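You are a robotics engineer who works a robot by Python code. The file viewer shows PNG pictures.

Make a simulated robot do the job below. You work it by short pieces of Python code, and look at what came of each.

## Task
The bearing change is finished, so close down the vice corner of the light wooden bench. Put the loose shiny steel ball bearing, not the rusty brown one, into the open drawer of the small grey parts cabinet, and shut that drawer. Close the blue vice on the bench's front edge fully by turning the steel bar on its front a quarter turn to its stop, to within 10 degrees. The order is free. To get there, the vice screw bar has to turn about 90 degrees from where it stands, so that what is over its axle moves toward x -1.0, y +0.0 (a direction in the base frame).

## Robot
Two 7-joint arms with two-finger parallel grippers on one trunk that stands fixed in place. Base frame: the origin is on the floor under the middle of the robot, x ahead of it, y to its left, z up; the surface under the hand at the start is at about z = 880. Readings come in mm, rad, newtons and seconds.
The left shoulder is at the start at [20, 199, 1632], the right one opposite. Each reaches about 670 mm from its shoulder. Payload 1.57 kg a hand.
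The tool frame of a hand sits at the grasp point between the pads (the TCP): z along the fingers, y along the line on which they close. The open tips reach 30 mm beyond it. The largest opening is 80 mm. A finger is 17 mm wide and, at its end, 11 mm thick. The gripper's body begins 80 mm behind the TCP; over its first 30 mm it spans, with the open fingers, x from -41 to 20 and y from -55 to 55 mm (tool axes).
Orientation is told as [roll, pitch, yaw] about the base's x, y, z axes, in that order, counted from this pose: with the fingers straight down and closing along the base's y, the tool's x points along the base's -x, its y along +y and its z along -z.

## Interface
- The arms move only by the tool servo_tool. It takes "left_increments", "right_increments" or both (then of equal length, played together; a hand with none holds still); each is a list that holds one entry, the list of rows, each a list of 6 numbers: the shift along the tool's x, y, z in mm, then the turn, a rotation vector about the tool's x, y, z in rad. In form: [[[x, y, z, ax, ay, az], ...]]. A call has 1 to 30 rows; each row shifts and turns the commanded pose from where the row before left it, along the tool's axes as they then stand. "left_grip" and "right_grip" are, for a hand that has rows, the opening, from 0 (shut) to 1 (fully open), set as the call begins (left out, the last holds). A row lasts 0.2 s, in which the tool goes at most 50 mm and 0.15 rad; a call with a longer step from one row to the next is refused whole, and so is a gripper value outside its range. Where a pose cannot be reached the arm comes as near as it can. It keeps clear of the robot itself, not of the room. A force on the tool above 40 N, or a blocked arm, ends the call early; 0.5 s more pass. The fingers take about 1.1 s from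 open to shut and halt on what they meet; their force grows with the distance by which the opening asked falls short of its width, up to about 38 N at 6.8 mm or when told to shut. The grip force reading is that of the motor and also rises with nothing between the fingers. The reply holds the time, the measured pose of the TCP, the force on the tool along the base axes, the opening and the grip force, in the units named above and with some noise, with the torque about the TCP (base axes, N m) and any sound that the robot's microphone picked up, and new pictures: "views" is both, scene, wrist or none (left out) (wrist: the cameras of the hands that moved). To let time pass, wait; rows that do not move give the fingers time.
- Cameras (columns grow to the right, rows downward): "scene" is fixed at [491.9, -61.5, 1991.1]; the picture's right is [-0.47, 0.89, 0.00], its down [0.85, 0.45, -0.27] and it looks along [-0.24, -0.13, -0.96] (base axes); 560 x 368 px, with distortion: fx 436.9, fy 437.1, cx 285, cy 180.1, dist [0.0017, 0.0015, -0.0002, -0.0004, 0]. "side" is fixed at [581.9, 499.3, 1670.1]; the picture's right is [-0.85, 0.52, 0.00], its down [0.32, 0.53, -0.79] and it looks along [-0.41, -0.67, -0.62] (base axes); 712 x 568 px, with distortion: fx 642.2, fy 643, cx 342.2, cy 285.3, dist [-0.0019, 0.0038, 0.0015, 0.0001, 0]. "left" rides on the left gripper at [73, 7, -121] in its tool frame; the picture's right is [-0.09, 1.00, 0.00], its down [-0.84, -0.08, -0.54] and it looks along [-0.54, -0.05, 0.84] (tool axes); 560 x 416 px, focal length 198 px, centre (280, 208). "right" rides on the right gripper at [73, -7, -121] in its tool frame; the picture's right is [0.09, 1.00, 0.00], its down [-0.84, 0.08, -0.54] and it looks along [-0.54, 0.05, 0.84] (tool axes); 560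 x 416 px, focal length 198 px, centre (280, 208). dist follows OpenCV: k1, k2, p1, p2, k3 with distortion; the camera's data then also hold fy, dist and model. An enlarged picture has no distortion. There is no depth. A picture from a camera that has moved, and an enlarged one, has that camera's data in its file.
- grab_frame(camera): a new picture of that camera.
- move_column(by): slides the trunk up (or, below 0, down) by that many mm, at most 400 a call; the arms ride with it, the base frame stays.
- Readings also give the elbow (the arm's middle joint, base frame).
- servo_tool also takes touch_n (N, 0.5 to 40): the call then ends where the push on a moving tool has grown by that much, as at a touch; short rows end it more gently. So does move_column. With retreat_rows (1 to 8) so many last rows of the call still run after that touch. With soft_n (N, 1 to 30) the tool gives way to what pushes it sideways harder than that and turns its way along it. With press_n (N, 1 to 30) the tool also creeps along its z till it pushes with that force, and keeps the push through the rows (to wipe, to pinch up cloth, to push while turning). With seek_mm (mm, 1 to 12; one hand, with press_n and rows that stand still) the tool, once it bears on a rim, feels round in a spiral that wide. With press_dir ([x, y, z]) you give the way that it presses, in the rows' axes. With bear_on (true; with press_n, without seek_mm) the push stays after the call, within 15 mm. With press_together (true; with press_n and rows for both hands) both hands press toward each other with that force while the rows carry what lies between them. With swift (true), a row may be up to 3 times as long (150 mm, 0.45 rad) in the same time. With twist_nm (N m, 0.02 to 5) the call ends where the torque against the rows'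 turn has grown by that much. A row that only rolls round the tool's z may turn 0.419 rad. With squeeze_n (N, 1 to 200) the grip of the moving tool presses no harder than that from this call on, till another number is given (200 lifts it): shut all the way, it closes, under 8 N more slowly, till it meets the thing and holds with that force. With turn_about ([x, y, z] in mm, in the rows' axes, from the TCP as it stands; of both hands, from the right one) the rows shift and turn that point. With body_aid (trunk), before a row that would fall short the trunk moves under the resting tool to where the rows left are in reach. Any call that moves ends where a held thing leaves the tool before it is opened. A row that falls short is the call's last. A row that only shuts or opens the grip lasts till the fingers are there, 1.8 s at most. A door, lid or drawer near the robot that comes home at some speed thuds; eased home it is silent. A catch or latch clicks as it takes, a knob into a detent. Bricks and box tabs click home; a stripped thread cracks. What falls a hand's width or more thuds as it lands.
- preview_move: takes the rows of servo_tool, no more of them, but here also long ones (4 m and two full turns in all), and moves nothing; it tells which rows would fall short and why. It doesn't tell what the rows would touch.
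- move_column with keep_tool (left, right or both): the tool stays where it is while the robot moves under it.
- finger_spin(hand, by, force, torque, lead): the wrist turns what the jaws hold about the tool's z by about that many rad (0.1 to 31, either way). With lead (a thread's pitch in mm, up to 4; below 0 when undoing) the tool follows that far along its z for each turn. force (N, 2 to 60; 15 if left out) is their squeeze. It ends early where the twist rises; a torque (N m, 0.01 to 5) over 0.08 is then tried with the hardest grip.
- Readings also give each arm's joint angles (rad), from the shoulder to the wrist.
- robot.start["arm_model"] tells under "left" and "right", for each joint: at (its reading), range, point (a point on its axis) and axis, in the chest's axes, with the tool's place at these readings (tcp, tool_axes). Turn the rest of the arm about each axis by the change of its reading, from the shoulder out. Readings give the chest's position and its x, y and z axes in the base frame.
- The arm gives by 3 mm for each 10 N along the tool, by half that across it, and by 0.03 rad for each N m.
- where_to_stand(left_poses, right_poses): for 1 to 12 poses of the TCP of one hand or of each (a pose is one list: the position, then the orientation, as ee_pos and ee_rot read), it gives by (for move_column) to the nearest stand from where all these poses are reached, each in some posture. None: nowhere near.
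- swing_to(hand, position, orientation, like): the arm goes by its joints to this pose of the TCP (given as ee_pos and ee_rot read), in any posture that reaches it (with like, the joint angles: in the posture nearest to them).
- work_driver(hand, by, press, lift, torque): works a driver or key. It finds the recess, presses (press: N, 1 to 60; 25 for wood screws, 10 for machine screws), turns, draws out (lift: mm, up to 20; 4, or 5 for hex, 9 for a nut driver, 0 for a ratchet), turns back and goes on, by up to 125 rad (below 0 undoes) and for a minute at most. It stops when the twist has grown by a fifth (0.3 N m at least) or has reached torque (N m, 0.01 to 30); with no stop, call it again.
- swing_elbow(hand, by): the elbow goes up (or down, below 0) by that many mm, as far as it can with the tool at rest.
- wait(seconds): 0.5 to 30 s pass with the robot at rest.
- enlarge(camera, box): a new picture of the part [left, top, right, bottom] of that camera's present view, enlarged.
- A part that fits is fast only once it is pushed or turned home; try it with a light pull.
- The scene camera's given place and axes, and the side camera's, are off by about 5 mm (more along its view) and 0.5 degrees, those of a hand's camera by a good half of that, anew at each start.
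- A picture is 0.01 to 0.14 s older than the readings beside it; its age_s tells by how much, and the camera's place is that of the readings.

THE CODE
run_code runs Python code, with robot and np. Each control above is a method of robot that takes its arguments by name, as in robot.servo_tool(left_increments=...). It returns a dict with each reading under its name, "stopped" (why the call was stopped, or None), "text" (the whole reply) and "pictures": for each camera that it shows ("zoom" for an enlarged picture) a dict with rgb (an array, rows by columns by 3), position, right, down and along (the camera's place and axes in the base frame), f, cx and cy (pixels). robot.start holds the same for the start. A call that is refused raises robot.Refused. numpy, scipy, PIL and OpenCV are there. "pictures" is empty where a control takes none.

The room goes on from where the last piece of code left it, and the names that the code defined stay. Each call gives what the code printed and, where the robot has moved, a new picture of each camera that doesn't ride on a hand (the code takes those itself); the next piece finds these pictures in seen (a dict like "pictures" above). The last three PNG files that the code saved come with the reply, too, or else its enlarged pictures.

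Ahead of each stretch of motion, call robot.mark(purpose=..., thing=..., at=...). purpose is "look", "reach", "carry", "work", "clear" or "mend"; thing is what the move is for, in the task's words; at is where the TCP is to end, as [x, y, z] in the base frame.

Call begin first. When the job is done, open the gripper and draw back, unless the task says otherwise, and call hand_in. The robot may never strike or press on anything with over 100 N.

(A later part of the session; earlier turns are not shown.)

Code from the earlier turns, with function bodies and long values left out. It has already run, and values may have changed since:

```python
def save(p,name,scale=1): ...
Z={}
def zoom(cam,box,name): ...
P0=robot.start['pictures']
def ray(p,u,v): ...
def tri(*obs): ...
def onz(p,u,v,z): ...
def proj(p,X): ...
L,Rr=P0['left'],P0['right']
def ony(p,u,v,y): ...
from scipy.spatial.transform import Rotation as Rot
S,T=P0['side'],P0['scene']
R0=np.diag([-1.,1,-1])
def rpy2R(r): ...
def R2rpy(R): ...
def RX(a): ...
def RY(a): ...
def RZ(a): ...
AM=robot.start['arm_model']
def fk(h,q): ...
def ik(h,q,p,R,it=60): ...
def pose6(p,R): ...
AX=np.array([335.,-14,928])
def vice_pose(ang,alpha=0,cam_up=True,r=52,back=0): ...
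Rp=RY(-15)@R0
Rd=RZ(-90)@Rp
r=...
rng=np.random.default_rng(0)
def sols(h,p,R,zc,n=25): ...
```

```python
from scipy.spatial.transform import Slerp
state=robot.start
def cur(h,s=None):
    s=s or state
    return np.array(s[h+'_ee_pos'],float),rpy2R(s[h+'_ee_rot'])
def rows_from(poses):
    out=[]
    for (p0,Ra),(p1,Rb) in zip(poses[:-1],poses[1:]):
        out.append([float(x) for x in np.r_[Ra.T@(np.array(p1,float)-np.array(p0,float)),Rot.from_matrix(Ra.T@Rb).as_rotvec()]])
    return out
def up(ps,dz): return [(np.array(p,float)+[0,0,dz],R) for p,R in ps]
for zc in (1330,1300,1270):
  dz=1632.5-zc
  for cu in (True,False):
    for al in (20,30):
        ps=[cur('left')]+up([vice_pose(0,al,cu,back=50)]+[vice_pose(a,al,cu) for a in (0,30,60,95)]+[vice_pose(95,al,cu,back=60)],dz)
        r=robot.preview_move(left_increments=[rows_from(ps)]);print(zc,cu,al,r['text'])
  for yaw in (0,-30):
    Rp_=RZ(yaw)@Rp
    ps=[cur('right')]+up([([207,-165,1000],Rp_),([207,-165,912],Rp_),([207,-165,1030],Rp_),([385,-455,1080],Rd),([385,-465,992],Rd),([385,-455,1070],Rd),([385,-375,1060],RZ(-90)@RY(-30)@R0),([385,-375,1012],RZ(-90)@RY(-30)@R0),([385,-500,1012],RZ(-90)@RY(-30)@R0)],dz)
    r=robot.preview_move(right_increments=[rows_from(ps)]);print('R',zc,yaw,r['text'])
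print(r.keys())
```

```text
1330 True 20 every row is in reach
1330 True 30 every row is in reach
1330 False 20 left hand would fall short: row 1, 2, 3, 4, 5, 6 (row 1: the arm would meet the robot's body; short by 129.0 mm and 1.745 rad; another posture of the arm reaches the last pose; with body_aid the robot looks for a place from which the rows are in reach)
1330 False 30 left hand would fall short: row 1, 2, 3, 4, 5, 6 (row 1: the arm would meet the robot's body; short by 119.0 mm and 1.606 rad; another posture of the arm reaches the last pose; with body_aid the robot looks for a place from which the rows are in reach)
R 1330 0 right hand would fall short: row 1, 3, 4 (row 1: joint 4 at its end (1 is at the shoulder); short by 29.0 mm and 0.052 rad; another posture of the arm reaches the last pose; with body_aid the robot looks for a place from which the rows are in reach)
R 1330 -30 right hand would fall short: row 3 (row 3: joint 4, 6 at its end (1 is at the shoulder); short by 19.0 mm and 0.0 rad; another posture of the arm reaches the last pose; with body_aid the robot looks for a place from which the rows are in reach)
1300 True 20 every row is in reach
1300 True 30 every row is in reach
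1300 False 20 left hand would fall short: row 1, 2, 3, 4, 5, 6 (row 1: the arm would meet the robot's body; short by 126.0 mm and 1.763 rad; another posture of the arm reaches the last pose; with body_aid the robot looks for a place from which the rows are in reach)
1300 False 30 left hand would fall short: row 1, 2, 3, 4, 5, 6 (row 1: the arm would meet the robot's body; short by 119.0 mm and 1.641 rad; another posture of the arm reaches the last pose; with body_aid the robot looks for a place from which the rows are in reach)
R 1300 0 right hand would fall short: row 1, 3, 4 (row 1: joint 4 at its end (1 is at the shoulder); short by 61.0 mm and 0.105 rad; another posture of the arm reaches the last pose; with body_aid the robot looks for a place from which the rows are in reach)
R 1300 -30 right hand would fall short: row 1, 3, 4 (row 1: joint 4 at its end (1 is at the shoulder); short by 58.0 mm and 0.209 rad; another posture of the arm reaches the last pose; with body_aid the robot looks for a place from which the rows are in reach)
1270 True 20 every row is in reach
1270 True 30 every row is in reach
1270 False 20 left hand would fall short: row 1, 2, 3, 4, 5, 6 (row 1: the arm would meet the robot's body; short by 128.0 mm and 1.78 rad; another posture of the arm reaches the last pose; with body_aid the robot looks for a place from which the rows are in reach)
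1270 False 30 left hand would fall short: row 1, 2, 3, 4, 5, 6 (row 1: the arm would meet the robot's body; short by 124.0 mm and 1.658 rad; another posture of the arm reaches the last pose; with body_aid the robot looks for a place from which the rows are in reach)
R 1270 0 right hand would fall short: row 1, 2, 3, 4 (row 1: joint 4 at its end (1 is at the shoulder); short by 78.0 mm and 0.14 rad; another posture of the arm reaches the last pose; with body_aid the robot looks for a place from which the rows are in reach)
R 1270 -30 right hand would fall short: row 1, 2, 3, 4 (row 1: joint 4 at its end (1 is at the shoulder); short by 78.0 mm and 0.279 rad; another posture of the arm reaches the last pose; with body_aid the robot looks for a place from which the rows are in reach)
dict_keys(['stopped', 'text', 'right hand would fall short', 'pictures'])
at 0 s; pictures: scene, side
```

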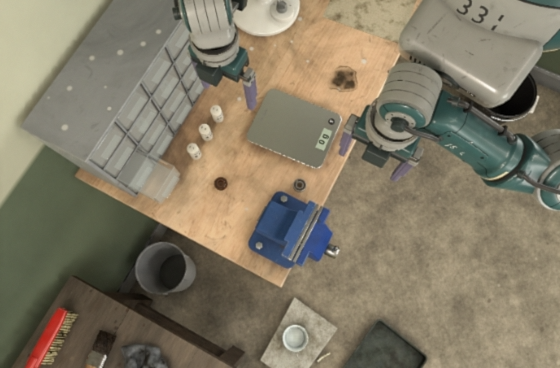

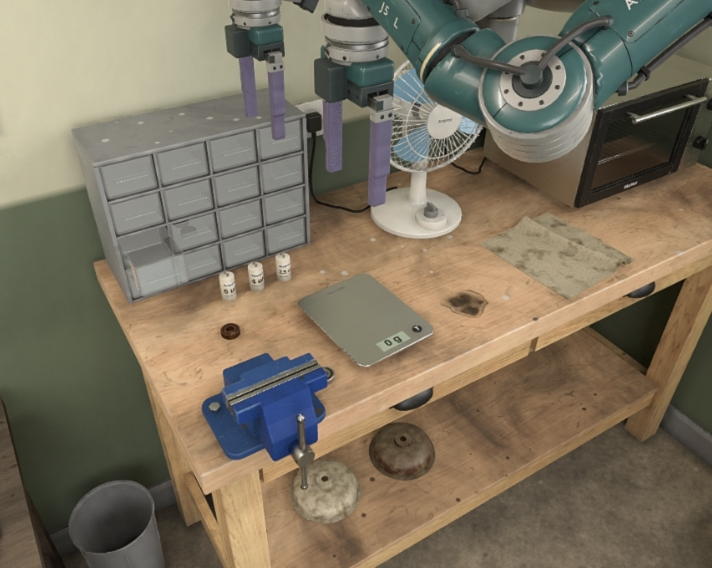

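```python
from scipy.interpolate import CubicSpline, PchipInterpolator
def path(ways,step=25,rstep=0.09,ease=True,nmin=2,n=None):
    """smooth path through way poses -> list of poses"""
    Pw=np.array([w[0] for w in ways],float);Rw=Rot.from_matrix([w[1] for w in ways])
    d=np.maximum(np.linalg.norm(np.diff(Pw,axis=0),axis=1)/step,(Rw[:-1].inv()*Rw[1:]).magnitude()/rstep)+1e-6
    s=np.r_[0,np.cumsum(d)]
    if n is None: n=max(nmin,int(np.ceil(s[-1]*(1.25 if ease else 1))))
    u=np.linspace(0,1,n+1)
    if ease: u=0.5*u+0.5*(3*u**2-2*u**3)
    u=np.clip(u*s[-1],0,s[-1])
    pp=PchipInterpolator(s,Pw)(u);rr=Slerp(s,Rw)(u).as_matrix()
    return list(zip(pp,rr))
def sim(h,q,poses,zc,every=3):
    for i,(p,R) in enumerate(poses):
        q,e1,e2=ik(h,q,np.array(p)-[0,0,zc],R)
        if i%every==0 or i==len(poses)-1:
            pts=fk(h,q)[2]+[0,0,zc];print(np.round(p),q,'elbow',pts[3].round(),'wrist',pts[5].round(),round(e1,1))
    return q
for zc in (1345,1330,1315):
  dz=1632.5-zc
  for tilt in (12,18):
   for yaw in (0,-15,-30):
    Rp_=RZ(yaw)@RY(-tilt)@R0;Rd_=RZ(-90)@RY(-tilt)@R0;Rq=RZ(-90)@RY(-30)@R0
    ps=[cur('right')]+up([([203,-175,950],Rp_),([207,-165,912],Rp_),([207,-175,945],Rp_),([250,-290,1000],RZ(-45)@RY(-tilt)@R0),([375,-410,1075],Rd_),([385,-465,992],Rd_),([385,-455,1070],Rd_),([385,-375,1060],Rq),([385,-375,1012],Rq),([385,-500,1012],Rq)],dz)
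    r=robot.preview_move(right_increments=[rows_from(ps)]);print('R',zc,tilt,yaw,r['text'][:150])
zc=1330;dz=302.5
pl,Rl=cur('left')
q=sim('left',state['left_joint angles'],path([(pl-[0,0,dz],Rl),vice_pose(0,25,back=50),vice_pose(0,25)]+[vice_pose(a,25) for a in (30,60,92)]+[vice_pose(92,25,back=60)]),zc,4)
pr,Rr_=cur('right');tilt=15
Rp_=RZ(-15)@RY(-tilt)@R0;Rd_=RZ(-90)@RY(-tilt)@R0
q=sim('right',state['right_joint angles'],path([(pr-[0,0,dz],Rr_),([203,-175,950],Rp_),([207,-165,912],Rp_),([207,-175,945],Rp_),([250,-290,1000],RZ(-45)@RY(-tilt)@R0),([375,-410,1075],Rd_),([385,-465,992],Rd_),([385,-455,1070],Rd_),([385,-375,1060],Rq),([385,-375,1012],Rq),([385,-500,1012],Rq)]),zc,3)
```

```text
R 1345 12 0 every row is in reach
R 1345 12 -15 every row is in reach
R 1345 12 -30 every row is in reach
R 1345 18 0 every row is in reach
R 1345 18 -15 every row is in reach
R 1345 18 -30 every row is in reach
R 1330 12 0 every row is in reach
R 1330 12 -15 every row is in reach
R 1330 12 -30 every row is in reach
R 1330 18 0 every row is in reach
R 1330 18 -15 every row is in reach
R 1330 18 -30 every row is in reach
R 1315 12 0 every row is in reach
R 1315 12 -15 every row is in reach
R 1315 12 -30 every row is in reach
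R 1315 18 0 every row is in reach
R 1315 18 -15 every row is in reach
R 1315 18 -30 every row is in reach
[ 238.  -44. 1041.] [ 0.82 -0.06 -1.19  1.75  0.82 -2.01  1.48] elbow [ 200.  161. 1174.] wrist [ 238.  -44. 1251.] 0.0
[ 254.  -20. 1041.] [ 0.78  0.06 -1.06  1.77  0.89 -1.97  1.47] elbow [ 198.  191. 1168.] wrist [ 271.   -2. 1249.] 0.0
[ 274.    4. 1040.] [ 0.73  0.17 -0.89  1.75  0.99 -1.91  1.46] elbow [ 191.  220. 1162.] wrist [ 307.   48. 1242.] 0.0
[ 294.   24. 1037.] [ 0.67  0.25 -0.72  1.65  1.09 -1.83  1.46] elbow [ 182.  241. 1157.] wrist [ 340.  102. 1227.] 0.0
[ 312.   38. 1033.] [ 0.6   0.29 -0.56  1.53  1.2  -1.75  1.47] elbow [ 171.  254. 1151.] wrist [ 362.  153. 1201.] 0.0
[ 326.   45. 1026.] [ 0.52  0.3  -0.41  1.41  1.3  -1.66  1.52] elbow [ 156.  260. 1141.] wrist [ 367.  196. 1166.] 0.0
[ 334.   48. 1016.] [ 0.39  0.29 -0.27  1.35  1.39 -1.54  1.6 ] elbow [ 132.  260. 1126.] wrist [ 352.  227. 1123.] 0.0
[335.   4. 989.] [ 0.32  0.16 -0.26  1.25  1.37 -1.38  1.61] elbow [ 119.  231. 1113.] wrist [ 335.  194. 1078.] 0.0
[318.   2. 982.] [ 0.12  0.18 -0.24  1.47  1.34 -1.22  1.33] elbow [  73.  235. 1098.] wrist [ 289.  193. 1066.] 0.0
[298.   2. 975.] [-0.07  0.17 -0.21  1.57  1.39 -1.07  0.92] elbow [  29.  234. 1092.] wrist [ 242.  193. 1044.] 0.0
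[285.   2. 960.] [-0.17  0.11 -0.16  1.49  1.55 -1.01  0.36] elbow [   6.  222. 1091.] wrist [ 210.  193. 1008.] 0.0
[280.   2. 942.] [-0.15  0.04 -0.08  1.25  1.72 -1.08 -0.22] elbow [  10.  206. 1090.] wrist [195. 193. 966.] 0.0
[277.   2. 927.] [-0.05 -0.01 -0.01  0.94  1.84 -1.22 -0.71] elbow [  34.  196. 1090.] wrist [188. 193. 930.] 0.0
[262.  30. 925.] [-0.08  0.04  0.03  0.91  1.89 -1.31 -0.8 ] elbow [  27.  209. 1090.] wrist [173. 220. 922.] 0.0
[250.  57. 925.] [-0.12  0.09  0.06  0.93  1.92 -1.37 -0.8 ] elbow [  18.  223. 1091.] wrist [161. 247. 922.] 0.0
[ 220. -315. 1004.] [-0.06  1.38 -0.36  2.18  1.16 -1.35  0.69] elbow [  41. -432. 1273.] wrist [ 221. -315. 1214.] 0.0
[ 212. -269. 1000.] [-0.03  1.22 -0.44  2.35  0.95 -1.48  0.93] elbow [  41. -420. 1238.] wrist [ 200. -267. 1210.] 0.0
[ 206. -222.  987.] [ 0.01  1.   -0.59  2.44  0.66 -1.63  1.12] elbow [  43. -393. 1189.] wrist [ 178. -217. 1195.] 0.0
[ 203. -185.  962.] [-0.01  0.81 -0.76  2.41  0.33 -1.68  1.25] elbow [  37. -359. 1151.] wrist [ 158. -174. 1167.] 0.0
[ 207. -165.  913.] [-0.04  0.68 -0.87  2.19  0.14 -1.53  1.28] elbow [  29. -334. 1131.] wrist [ 154. -151. 1116.] 0.0
[ 209. -188.  958.] [-0.04  0.77 -0.75  2.38  0.25 -1.69  1.34] elbow [  32. -352. 1145.] wrist [ 158. -170. 1161.] 0.0
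[ 229. -246.  983.] [-0.06  0.9  -0.5   2.39  0.46 -1.71  1.46] elbow [  33. -378. 1170.] wrist [ 184. -216. 1186.] 0.0
[ 258. -302. 1007.] [-0.01  0.96 -0.29  2.26  0.65 -1.74  1.53] elbow [  43. -391. 1186.] wrist [ 222. -261. 1210.] 0.0
[ 305. -343. 1039.] [ 0.26  0.9  -0.26  2.01  0.72 -1.89  1.55] elbow [  84. -383. 1188.] wrist [ 281. -295. 1242.] 0.0
[ 355. -382. 1067.] [ 0.59  0.81 -0.32  1.63  0.65 -1.96  1.55] elbow [ 136. -367. 1202.] wrist [ 345. -328. 1270.] 0.0
[ 378. -422. 1067.] [ 0.77  0.77 -0.36  1.28  0.57 -1.88  1.53] elbow [ 162. -358. 1218.] wrist [ 378. -368. 1270.] 0.0
[ 385. -464.  994.] [ 0.8   0.7  -0.4   0.83  0.51 -1.52  1.36] elbow [ 173. -345. 1215.] wrist [ 385. -410. 1197.] 0.0
[ 385. -459. 1059.] [ 0.85  0.77 -0.38  1.05  0.55 -1.75  1.4 ] elbow [ 170. -359. 1231.] wrist [ 385. -405. 1262.] 0.0
[ 385. -404. 1067.] [ 0.77  0.7  -0.46  1.36  0.43 -1.92  1.64] elbow [ 169. -345. 1211.] wrist [ 385. -320. 1259.] 0.0
[ 385. -375. 1033.] [ 0.72  0.61 -0.58  1.37  0.3  -1.9   1.77] elbow [ 171. -325. 1191.] wrist [ 385. -270. 1214.] 0.0
[ 385. -384. 1012.] [ 0.69  0.61 -0.58  1.3   0.29 -1.81  1.77] elbow [ 167. -324. 1187.] wrist [ 385. -279. 1194.] 0.0
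[ 385. -428. 1012.] [ 0.7   0.68 -0.55  1.21  0.32 -1.71  1.67] elbow [ 163. -338. 1196.] wrist [ 385. -323. 1194.] 0.0
[ 385. -483. 1012.] [ 0.76  0.73 -0.53  1.    0.35 -1.55  1.53] elbow [ 165. -349. 1210.] wrist [ 385. -378. 1194.] 0.0
[ 385. -500. 1012.] [ 0.79  0.74 -0.53  0.91  0.35 -1.5   1.48] elbow [ 168. -350. 1215.] wrist [ 385. -395. 1194.] 0.0
at 0 s; pictures: scene, side
```

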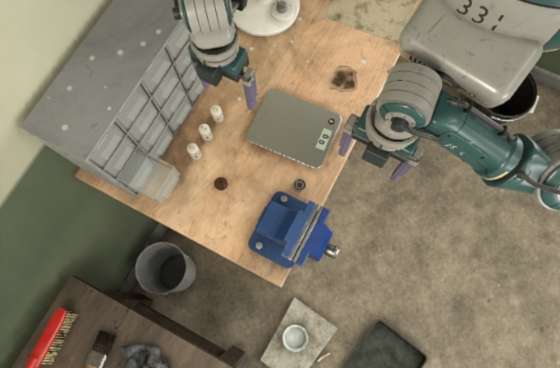

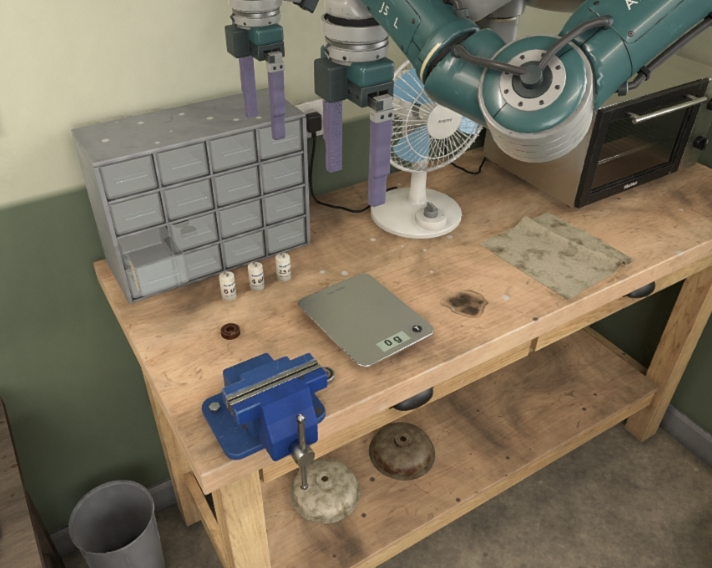

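```python
zoom('scene',[275,195,345,270],'t_gap0')
AL=22;DZ=305
cmd={h:cur(h) for h in('left','right')}
def show(r,h):
    print('t',r['t'],'stopped',r['stopped'])
    for k in('ee_pos','ee_rot','contact_force','moment','grip_width','gripper_force','joint angles','elbow'): print('  ',k,r[h+'_'+k])
    print('   chest',r.get('chest position'),{k:v for k,v in r.items() if 'sound' in k or 'heard' in k})
def play(h,poses,**kw):
    global state
    r=robot.servo_tool(**{h+'_increments':[rows_from(poses)]},**kw)
    state={**state,**r};cmd[h]=poses[-1];print(r['text'])
    p,R=cur(h);print('err',(p-poses[-1][0]).round(1),np.degrees(Rot.from_matrix(R@poses[-1][1].T).as_rotvec()).round(2))
    return r
pre=vice_pose(0,AL,back=50)
ps=path([cur('left'),(pre[0]+[0,0,DZ],pre[1])],step=35,rstep=0.14)
print(len(ps),robot.preview_move(left_increments=[rows_from(ps)])['text'])
robot.mark(purpose='reach',thing='steel bar of the blue vice',at=[float(x) for x in vice_pose(0,AL)[0]])
r=play('left',ps,left_grip=0.5)
```

```text
t_gap0 (369, 560, 3) {'position': array([ 491.9,  -61.5, 1991.1]), 'right': array([-0.47,  0.89,  0.  ]), 'down': array([ 0.85,  0.45, -0.27]), 'along': array([-0.24, -0.13, -0.96]), 'f': 2149.6, 'cx': 156.9, 'cy': -73.3, 'age_s': 0.05}
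18 every row is in reach
t: 4.0
left_ee_pos: [334.7, 52.3, 1311.5]
left_ee_rot: [-0.001, 1.196, 1.57]
left_contact_force: [-1.0, 0.2, 0.1]
left_moment: [0.03, -0.01, 0.01]
left_grip_width: 40.0
left_gripper_force: 0.0
left_joint angles: [0.358, 0.414, -0.412, 1.267, 1.714, -1.319, 1.567]
left_elbow: [121.3, 286.6, 1432.6]
right_ee_pos: [220.5, -315.1, 1306.3]
right_ee_rot: [-0.001, 0.0, 0.002]
right_contact_force: [0.2, -0.3, 0.5]
right_moment: [0.03, -0.02, -0.01]
right_grip_width: 80.1
right_gripper_force: 0.1
right_joint angles: [-0.058, 1.372, -0.363, 2.18, 1.157, -1.354, 0.686]
right_elbow: [42.0, -430.4, 1572.3]
left joints allow a turn about the tool's z of: [4.538, -1.396]
trunk travel left (down, up): [-1007.0, 233.0]
chest position: [0.6, -0.4, 1632.1]
chest axes: [[1.0, 0.0, 0.0], [0.0, 1.0, 0.0], [0.0, 0.0, 1.0]]
err [-0.3  3.3  1. ] [-0.53 -0.02  0.01]
at 4 s; pictures: scene, side, t_gap0.png
```

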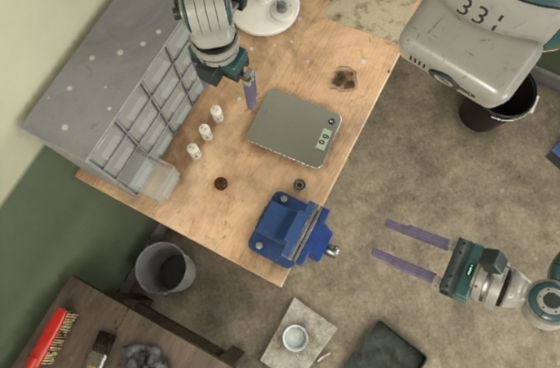

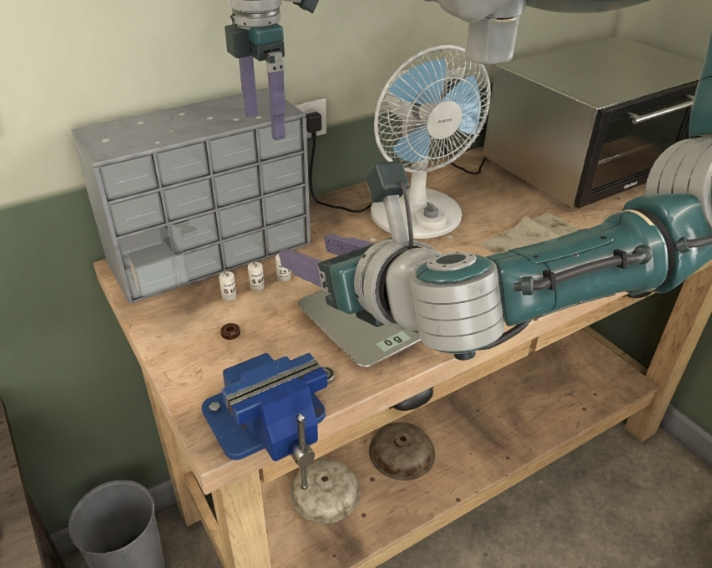

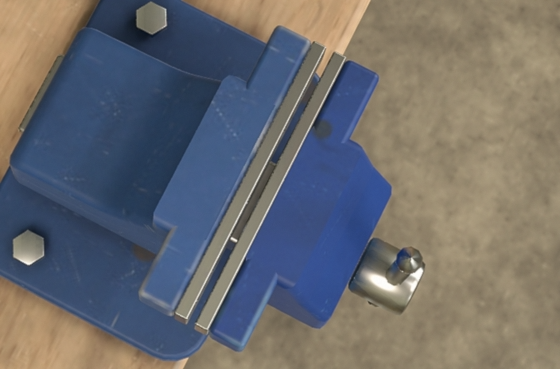

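```python
r=robot.move_column(by=-DZ);state={**state,**r};print(r['text'])
zoom('left',[205,190,355,300],'l_pre')
save(robot.grab_frame(camera='left')['pictures']['left'],'l1.png',1.5)
R1=robot.grab_frame(camera='right')['pictures']['right'];save(R1,'r1.png',2)
```

```text
t: 8.2
left_ee_pos: [335.0, 52.6, 1005.9]
left_ee_rot: [-0.004, 1.191, 1.567]
left_contact_force: [-0.2, -0.2, 0.4]
left_moment: [0.01, 0.02, -0.04]
left_grip_width: 40.0
left_gripper_force: 0.1
left_joint angles: [0.361, 0.419, -0.422, 1.265, 1.721, -1.314, 1.566]
left_elbow: [123.1, 283.1, 1128.6]
right_ee_pos: [221.0, -315.0, 1001.6]
right_ee_rot: [0.001, 0.0, 0.002]
right_contact_force: [0.4, 0.1, 0.1]
right_moment: [0.05, 0.03, 0.01]
right_grip_width: 80.1
right_gripper_force: 0.1
right_joint angles: [-0.056, 1.368, -0.365, 2.18, 1.155, -1.354, 0.686]
right_elbow: [42.7, -429.8, 1271.0]
trunk travel left (down, up): [-702.0, 538.0]
chest position: [1.4, 1.4, 1327.6]
chest axes: [[1.0, 0.0, 0.0], [0.0, 1.0, 0.0], [0.0, 0.0, 1.0]]
l_pre (416, 560, 3) {'position': array([ 328.5,  137.6, 1118.9]), 'right': array([-1.  ,  0.04, -0.09]), 'down': array([ 0.08,  0.81, -0.58]), 'along': array([ 0.05, -0.58, -0.81]), 'f': 740.4, 'cx': 280.0, 'cy': 69.9, 'age_s': 0.048}
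at 8 s; pictures: scene, side, l_pre.png, l1.png, r1.png
```

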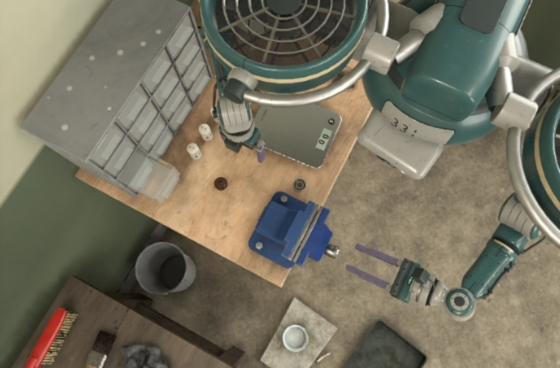

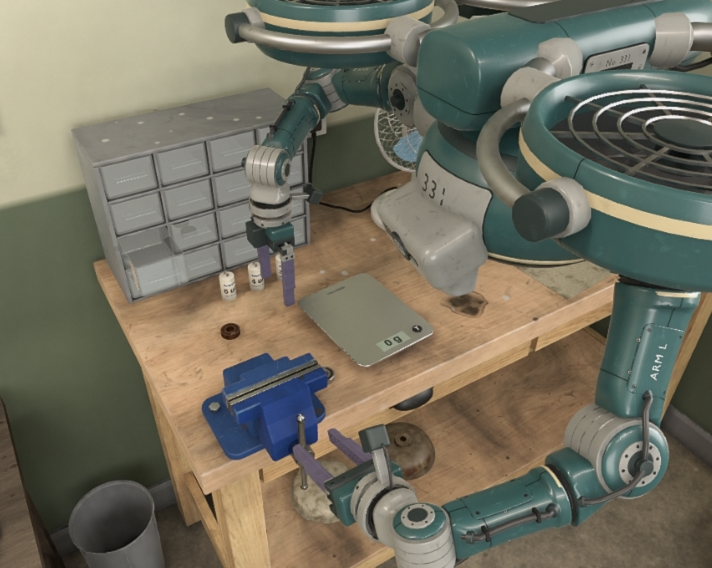

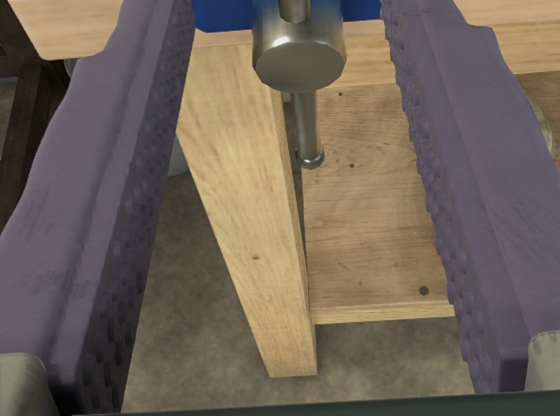

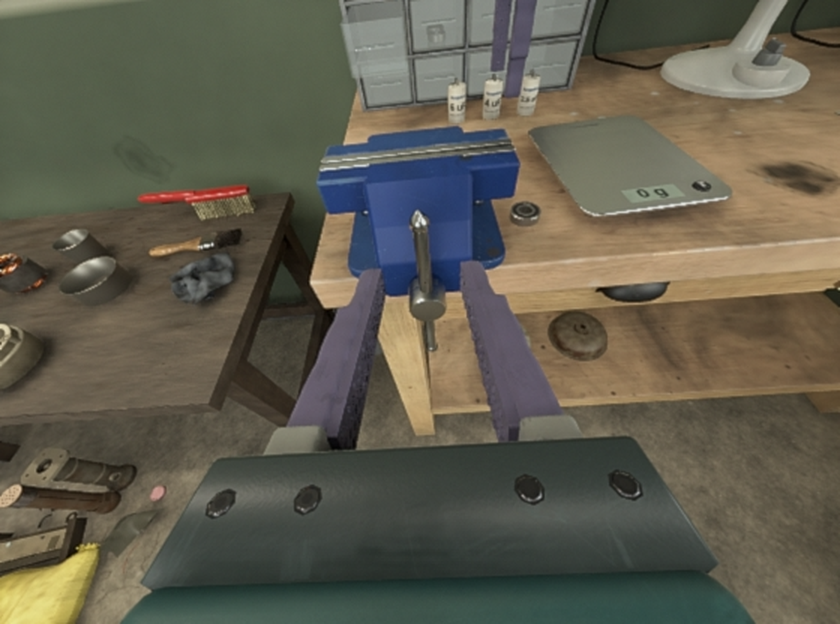

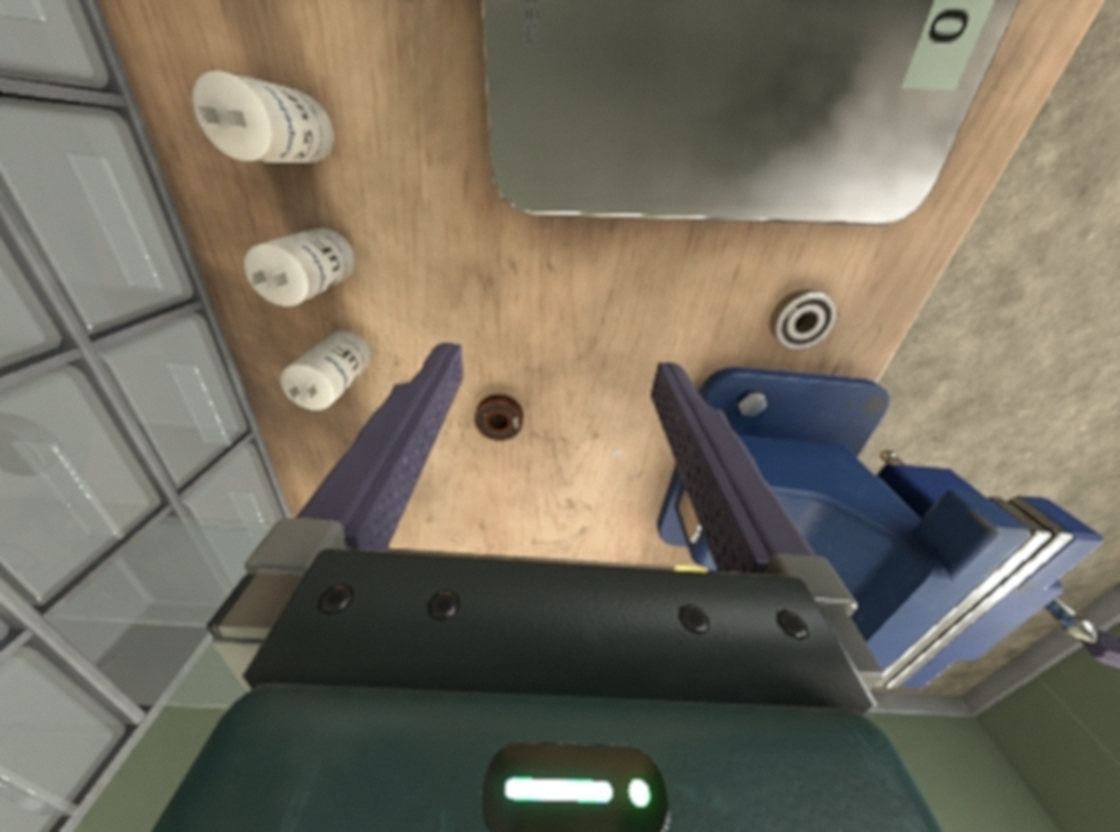

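```python
p=zoom('left',[212,132,360,242],'l_pre2')
for nm,X in dict(top=[335,-14,1003],bot=[335,-14,853],face=[335,-2,928],tipL=cur('left')[0]+cur('left')[1]@[8.5,-20,30],tipR=cur('left')[0]+cur('left')[1]@[8.5,20,30]).items(): print(nm,proj(p,X))
p=zoom('left',[325,123,375,160],'l_bear');print(proj(p,[214,-165,892]))
p=zoom('right',[372,137,432,182],'r_bear');print(proj(p,[214,-165,892]))
```

```text
l_pre2 (416, 560, 3) {'position': array([ 328.5,  137.6, 1118.9]), 'right': array([-1.  ,  0.04, -0.09]), 'down': array([ 0.08,  0.81, -0.58]), 'along': array([ 0.05, -0.58, -0.81]), 'f': 750.0, 'cx': 257.3, 'cy': 287.4, 'age_s': 0.048}
top [249.9  57.8]
bot [284.9 362.8]
face [273.6 278.2]
tipL [163.4 171.5]
tipR [347.6 155.5]
l_bear (416, 560, 3) {'position': array([ 328.5,  137.6, 1118.9]), 'right': array([-1.  ,  0.04, -0.09]), 'down': array([ 0.08,  0.81, -0.58]), 'along': array([ 0.05, -0.58, -0.81]), 'f': 2221.3, 'cx': -504.0, 'cy': 952.8, 'age_s': 0.048}
[266.3 174.1]
r_bear (416, 560, 3) {'position': array([ 148.2, -320.2, 1122.4]), 'right': array([-0.09,  1.  , -0.  ]), 'down': array([0.84, 0.08, 0.54]), 'along': array([ 0.54,  0.05, -0.84]), 'f': 1833.4, 'cx': -847.8, 'cy': 656.4, 'age_s': 0.036}
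[302.1 215.6]
at 8 s; pictures: l_pre2.png, l_bear.png, r_bear.png
```

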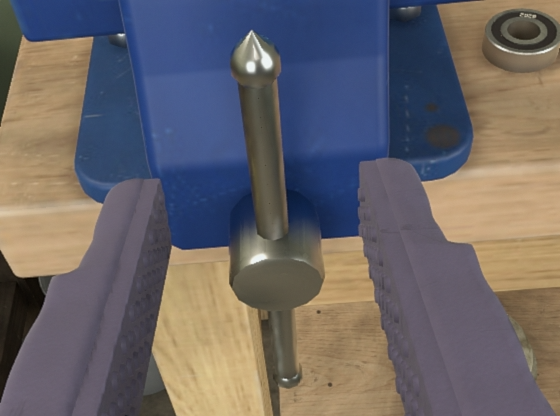

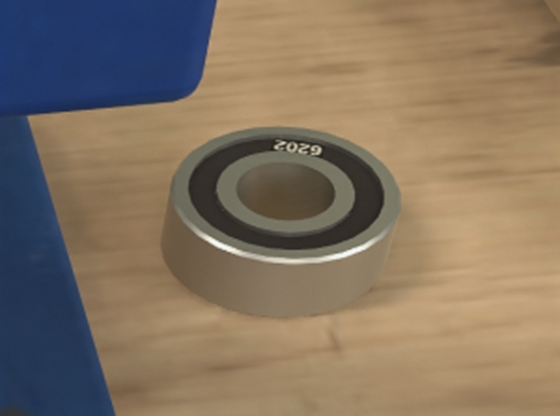

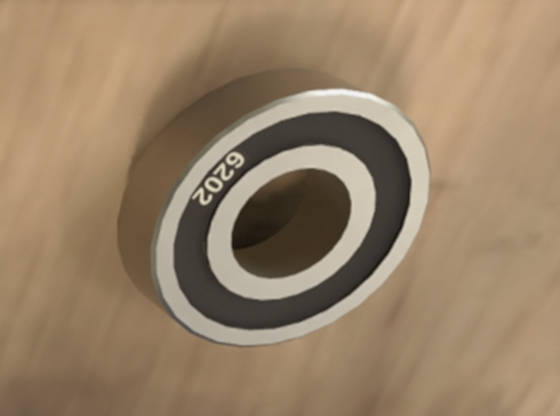

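```python
g=vice_pose(0,AL,back=-0.5)
robot.mark(purpose='reach',thing='steel bar of the blue vice',at=[float(x) for x in g[0]])
r=play('left',path([cur('left'),g],n=6))
p,R=cur('left')
if r['stopped'] is None and np.linalg.norm(p-g[0])<2.5 and np.linalg.norm(r['left_contact_force'])<3:
    r=play('left',[g,g],left_grip=0.0,squeeze_n=22)
zoom('left',[212,132,360,262],'l_g')
zoom('scene',[275,195,375,280],'t_g')
```

```text
t: 9.8
left_ee_pos: [335.1, 1.7, 986.7]
left_ee_rot: [0.008, 1.185, 1.576]
left_contact_force: [-0.5, 0.7, -0.9]
left_moment: [-0.01, -0.04, 0.01]
left_grip_width: 40.0
left_gripper_force: 0.0
left_joint angles: [0.386, 0.286, -0.494, 1.185, 1.637, -1.222, 1.559]
left_elbow: [129.2, 250.9, 1120.9]
right_ee_pos: [221.1, -315.1, 1001.3]
right_ee_rot: [-0.001, 0.0, 0.002]
right_contact_force: [0.6, -0.5, -0.7]
right_moment: [0.01, 0.01, 0.03]
right_grip_width: 80.1
right_gripper_force: 0.1
right_joint angles: [-0.056, 1.368, -0.365, 2.18, 1.154, -1.354, 0.684]
right_elbow: [42.7, -429.8, 1271.0]
left joints allow a turn about the tool's z of: [4.538, -1.396]
trunk travel left (down, up): [-702.0, 538.0]
chest position: [1.4, 1.4, 1327.6]
chest axes: [[1.0, 0.0, 0.0], [0.0, 1.0, 0.0], [0.0, 0.0, 1.0]]
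err [ 0.1 -0.5  0.1] [ 0.1   0.17 -0.13]
t: 13.0
left_ee_pos: [334.8, 1.9, 986.6]
left_ee_rot: [0.008, 1.185, 1.573]
left_contact_force: [-0.1, 0.1, 0.5]
left_mean force: [-0.18, -0.13, -0.15]
left_moment: [-0.04, -0.05, -0.04]
left_grip_width: 9.7
left_gripper_force: 21.0
left_joint angles: [0.384, 0.286, -0.494, 1.187, 1.635, -1.222, 1.559]
left_elbow: [129.2, 250.9, 1120.9]
right_ee_pos: [221.0, -315.1, 1001.2]
right_ee_rot: [-0.001, 0.0, 0.002]
right_contact_force: [-1.1, -0.1, 0.8]
right_mean force: [0.0, 0.03, -0.02]
right_moment: [0.01, -0.02, -0.02]
right_grip_width: 80.1
right_gripper_force: 0.1
right_joint angles: [-0.056, 1.367, -0.367, 2.178, 1.154, -1.354, 0.684]
right_elbow: [42.7, -429.8, 1271.0]
left joints allow a turn about the tool's z of: [4.538, -1.396]
trunk travel left (down, up): [-702.0, 538.0]
chest position: [1.4, 1.4, 1327.6]
chest axes: [[1.0, 0.0, 0.0], [0.0, 1.0, 0.0], [0.0, 0.0, 1.0]]
err [-0.2 -0.3  0. ] [ 0.1   0.17 -0.3 ]
l_g (416, 560, 3) {'position': array([ 330. ,   86. , 1099.7]), 'right': array([-1.  ,  0.04, -0.08]), 'down': array([ 0.08,  0.82, -0.57]), 'along': array([ 0.05, -0.58, -0.82]), 'f': 634.6, 'cx': 260.8, 'cy': 243.2, 'age_s': 0.023}
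t_g (369, 560, 3) {'position': array([ 491.9,  -61.5, 1991.1]), 'right': array([-0.47,  0.89,  0.  ]), 'down': array([ 0.85,  0.45, -0.27]), 'along': array([-0.24, -0.13, -0.96]), 'f': 1896.8, 'cx': 106.1, 'cy': -64.7, 'age_s': 0.048}
at 13 s; pictures: scene, side, l_g.png, t_g.png
```

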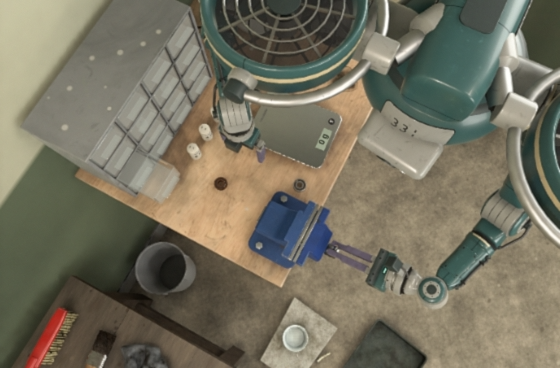

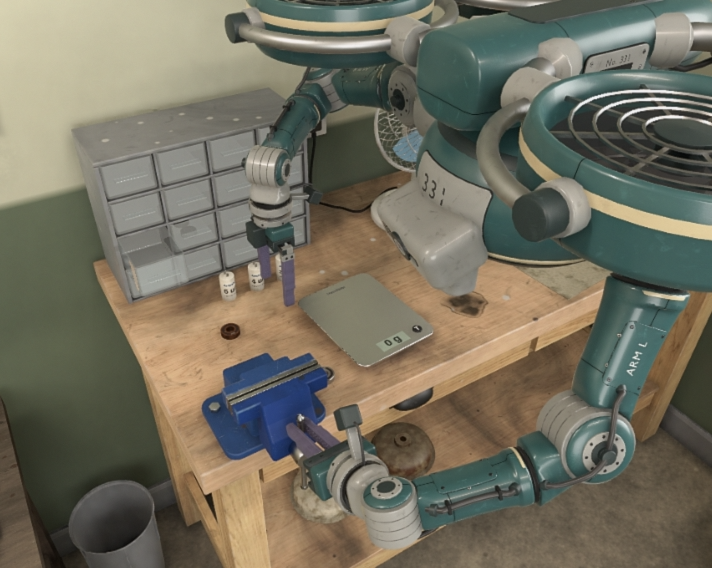

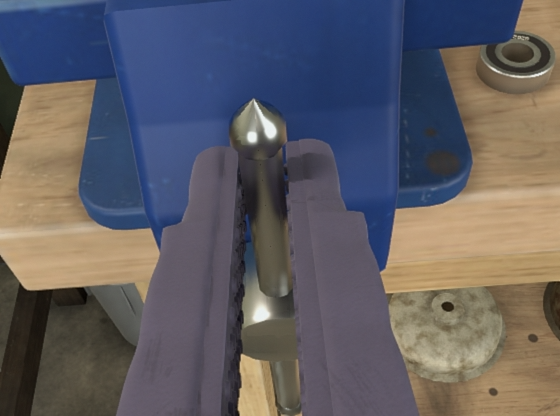

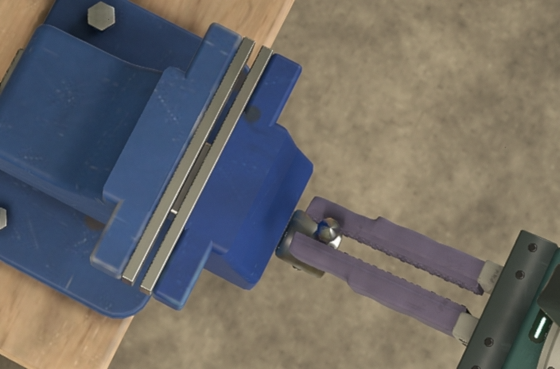

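```python
Rg=g[1];pg=g[0]
about=[float(x) for x in Rg.T@(AX-pg)];axis=Rg.T@np.array([0,-1.,0])
def turn(degs,**kw):
    global state
    rows=[[0,0,0]+[float(x) for x in axis*np.radians(d)] for d in degs]
    r=robot.servo_tool(left_increments=[rows],turn_about=about,**kw);state={**state,**r};print(r['text'])
    p,R=cur('left');rv=np.degrees(Rot.from_matrix(R@Rg.T).as_rotvec())
    print('turned',rv,'axle by hand',p+R@about,'torque about axle',np.array(r['left_moment'])+np.cross((p-AX)/1000,r['left_contact_force']))
    return r
robot.mark(purpose='work',thing='steel bar of the blue vice',at=[float(x) for x in vice_pose(90,AL)[0]])
r=turn([2,4,5,6,6,6,6,4,2],twist_nm=1.5)
zoom('left',[212,132,360,262],'l_g')
zoom('scene',[275,195,375,280],'t_g')
```

```text
t: 15.2
left_ee_pos: [297.0, 1.9, 972.8]
left_ee_rot: [-1.16, 0.776, 0.556]
left_contact_force: [-3.0, 0.3, 0.4]
left_moment: [-0.15, 0.16, -0.02]
left_grip_width: 9.7
left_gripper_force: 21.4
left_joint angles: [-0.01, 0.304, -0.38, 1.508, 1.627, -0.941, 0.803]
left_elbow: [43.3, 260.0, 1098.9]
right_ee_pos: [220.7, -315.1, 1001.1]
right_ee_rot: [-0.001, 0.0, 0.002]
right_contact_force: [-0.9, -0.3, 0.4]
right_moment: [-0.01, -0.03, 0.0]
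right_grip_width: 80.1
right_gripper_force: 0.0
right_joint angles: [-0.056, 1.367, -0.367, 2.178, 1.154, -1.354, 0.684]
right_elbow: [42.7, -429.8, 1271.0]
left joints allow a turn about the tool's z of: [3.665, -2.269]
trunk travel left (down, up): [-702.0, 538.0]
chest position: [1.2, 1.4, 1327.5]
chest axes: [[1.0, 0.0, -0.0004], [0.0, 1.0, -0.0001], [0.0004, 0.0001, 1.0]]
turned [  0.13 -40.87   0.03] axle by hand [335.34 -14.19 928.49] torque about axle [-0.16  0.04  0.02]
l_g (416, 560, 3) {'position': array([ 216.1,   86.4, 1053.8]), 'right': array([-0.7 ,  0.03, -0.72]), 'down': array([ 0.43,  0.82, -0.38]), 'along': array([ 0.57, -0.58, -0.58]), 'f': 634.6, 'cx': 260.8, 'cy': 243.2, 'age_s': 0.043}
t_g (369, 560, 3) {'position': array([ 491.9,  -61.5, 1991.1]), 'right': array([-0.47,  0.89,  0.  ]), 'down': array([ 0.85,  0.45, -0.27]), 'along': array([-0.24, -0.13, -0.96]), 'f': 1896.8, 'cx': 106.1, 'cy': -64.7, 'age_s': 0.035}
at 15 s; pictures: scene, side, l_g.png, t_g.png
```

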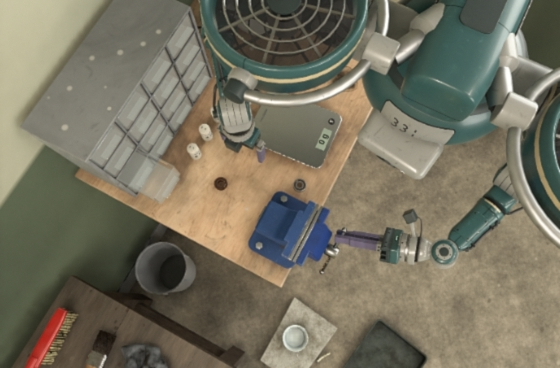

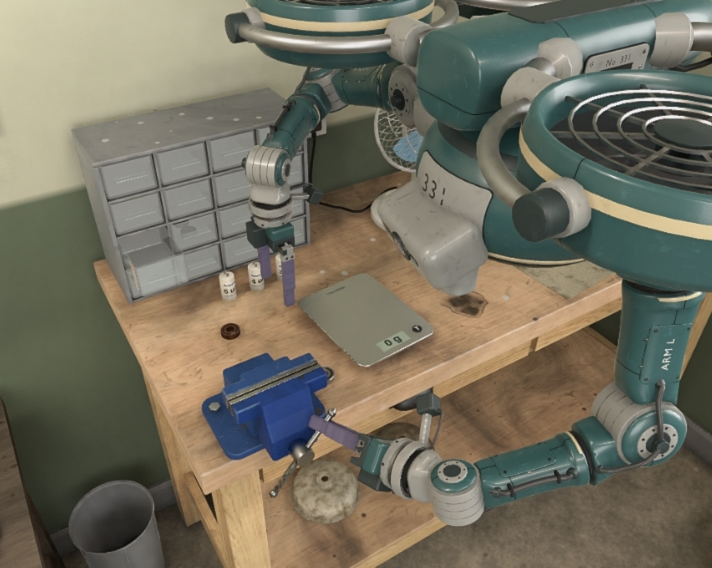

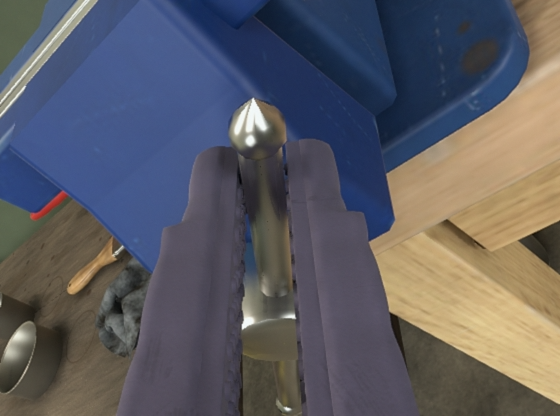

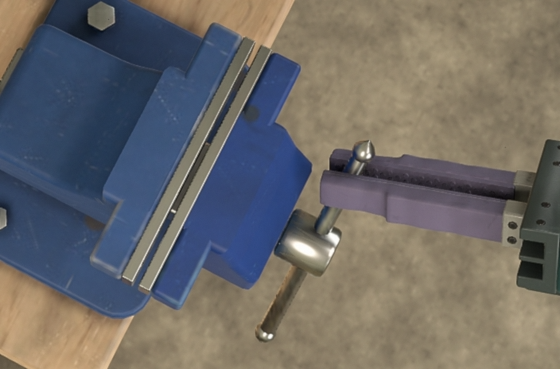

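```python
r=turn([2,4,6,6,6,6,5,4,3,2]+[1]*12,twist_nm=0.45)
zoom('left',[212,132,360,262],'l_g')
zoom('scene',[275,195,375,280],'t_g')
```

```text
t: 20.8
left_ee_pos: [276.5, 0.7, 924.4]
left_ee_rot: [-1.63, -0.099, 0.38]
left_contact_force: [-8.9, 1.0, 19.7]
left_moment: [-0.32, 0.36, -0.13]
left_grip_width: 11.6
left_gripper_force: 23.5
left_joint angles: [0.093, 0.023, -0.093, 0.663, 1.979, -1.325, -0.976]
left_elbow: [66.2, 201.9, 1093.5]
right_ee_pos: [222.0, -314.7, 1001.1]
right_ee_rot: [-0.001, 0.002, 0.002]
right_contact_force: [-0.6, -0.8, -1.2]
right_moment: [-0.02, 0.02, 0.0]
right_grip_width: 80.1
right_gripper_force: 0.1
right_joint angles: [-0.058, 1.367, -0.367, 2.178, 1.152, -1.354, 0.684]
right_elbow: [42.7, -429.8, 1271.0]
left joints allow a turn about the tool's z of: [1.92, -4.014]
trunk travel left (down, up): [-702.0, 538.0]
chest position: [1.1, 1.4, 1327.7]
chest axes: [[1.0, 0.0, -0.0005], [0.0, 1.0, 0.0], [0.0005, 0.0, 1.0]]
turned [ -1.14 -96.52   0.51] axle by hand [334.55 -15.87 931.34] torque about axle [-0.03  1.54 -0.06]
l_g (416, 560, 3) {'position': array([164.6,  87.2, 905. ]), 'right': array([ 0.2 ,  0.02, -0.98]), 'down': array([0.57, 0.81, 0.13]), 'along': array([ 0.8 , -0.58,  0.15]), 'f': 634.6, 'cx': 260.8, 'cy': 243.2, 'age_s': 0.036}
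t_g (369, 560, 3) {'position': array([ 491.9,  -61.5, 1991.1]), 'right': array([-0.47,  0.89,  0.  ]), 'down': array([ 0.85,  0.45, -0.27]), 'along': array([-0.24, -0.13, -0.96]), 'f': 1896.8, 'cx': 106.1, 'cy': -64.7, 'age_s': 0.028}
at 21 s; pictures: scene, side, l_g.png, t_g.png
```

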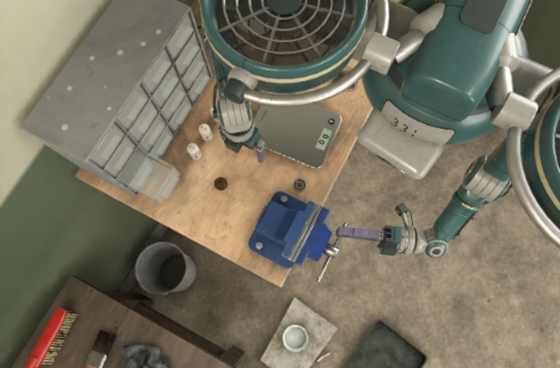

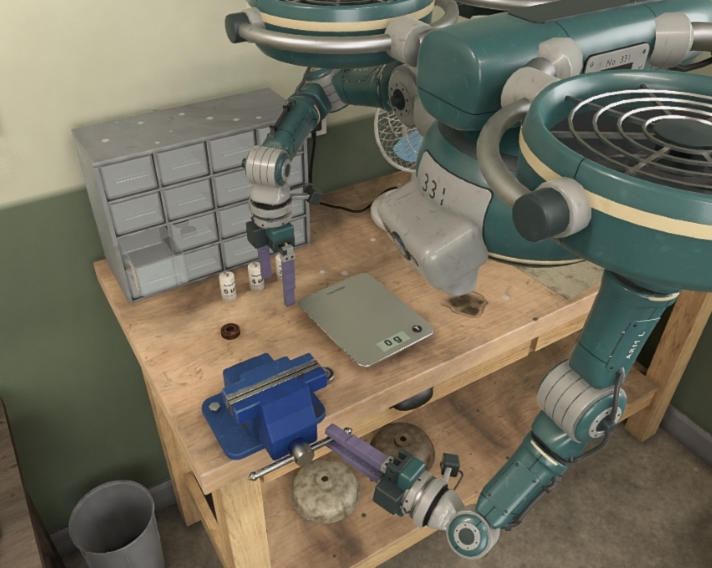

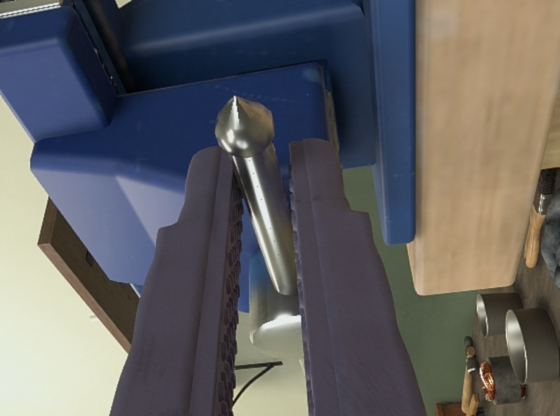

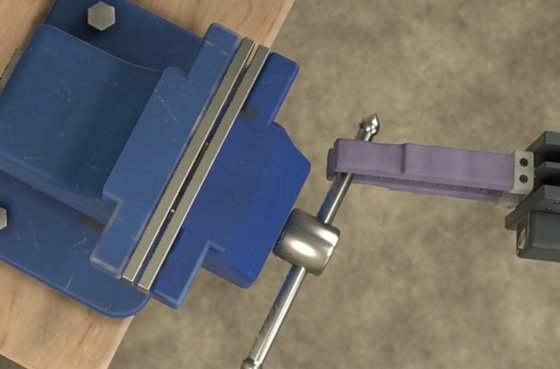

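```python
p,R=cur('left')
p1=p-R[:,2]*35;p2=p-R[:,2]*85+[0,10,35]
ps=[(p,R)]+path([(p,R),(p1,R),(p2,R)],n=6)
print(robot.preview_move(left_increments=[rows_from(ps)])['text'])
robot.mark(purpose='clear',thing='steel bar of the blue vice',at=[float(x) for x in p2])
r=play('left',ps,left_grip=0.5)
a=zoom('side',[235,400,375,500],'s_bar2');b=zoom('scene',[285,205,385,295],'t_bar2')
for X in ([260,-14,928],[410,-14,928]): print(proj(a,X),proj(b,X))
print('bearing',tri((Z['l_bear'],286-13,191-18),(Z['r_bear'],291,222),(Z['t_bear'],231,184)),tri((Z['r_vice'],210,68),(Z['r_bear'],291,222)),onz(Z['r_bear'],291,222,891))
```

```text
every row is in reach
t: 24.2
left_ee_pos: [244.5, 90.8, 952.2]
left_ee_rot: [-1.612, -0.116, 0.388]
left_contact_force: [-0.1, -0.3, -1.0]
left_moment: [-0.01, 0.03, 0.03]
left_grip_width: 40.5
left_gripper_force: 0.0
left_joint angles: [-0.169, 0.23, 0.01, 1.089, 2.033, -1.405, -0.768]
left_elbow: [8.5, 254.1, 1093.8]
right_ee_pos: [222.5, -314.8, 1001.5]
right_ee_rot: [-0.001, 0.0, 0.002]
right_contact_force: [-0.1, -0.8, 0.8]
right_moment: [0.01, 0.03, -0.01]
right_grip_width: 80.1
right_gripper_force: 0.0
right_joint angles: [-0.056, 1.367, -0.365, 2.178, 1.154, -1.354, 0.684]
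right_elbow: [42.7, -429.8, 1271.0]
left joints allow a turn about the tool's z of: [2.269, -4.014]
trunk travel left (down, up): [-702.0, 538.0]
chest position: [1.4, 1.4, 1327.6]
chest axes: [[1.0, 0.0, 0.0], [0.0, 1.0, -0.0001], [0.0, 0.0001, 1.0]]
err [-1.   1.1 -2.2] [ 1.32 -0.52  0.57]
s_bar2 (571, 712, 3) {'position': array([ 581.9,  499.3, 1670.1]), 'right': array([-0.85,  0.52,  0.  ]), 'down': array([ 0.32,  0.53, -0.79]), 'along': array([-0.41, -0.67, -0.62]), 'f': 3268.8, 'cx': 545.2, 'cy': -551.1, 'age_s': 0.05}
t_bar2 (369, 560, 3) {'position': array([ 491.9,  -61.5, 1991.1]), 'right': array([-0.47,  0.89,  0.  ]), 'down': array([ 0.85,  0.45, -0.27]), 'along': array([-0.24, -0.13, -0.96]), 'f': 1792.3, 'cx': 74.7, 'cy': -102.2, 'age_s': 0.024}
[573.1 192.4] [325.2  80.8]
[ 95.1 424.6] [213.2 308. ]
bearing (array([ 214. , -165.1,  891.9]), [1.0, 1.4, 0.6]) (array([ 216.2, -163.1,  887.6]), [0.0, 0.0]) [ 215.2 -165.4  891. ]
at 24 s; pictures: scene, side, s_bar2.png, t_bar2.png
```

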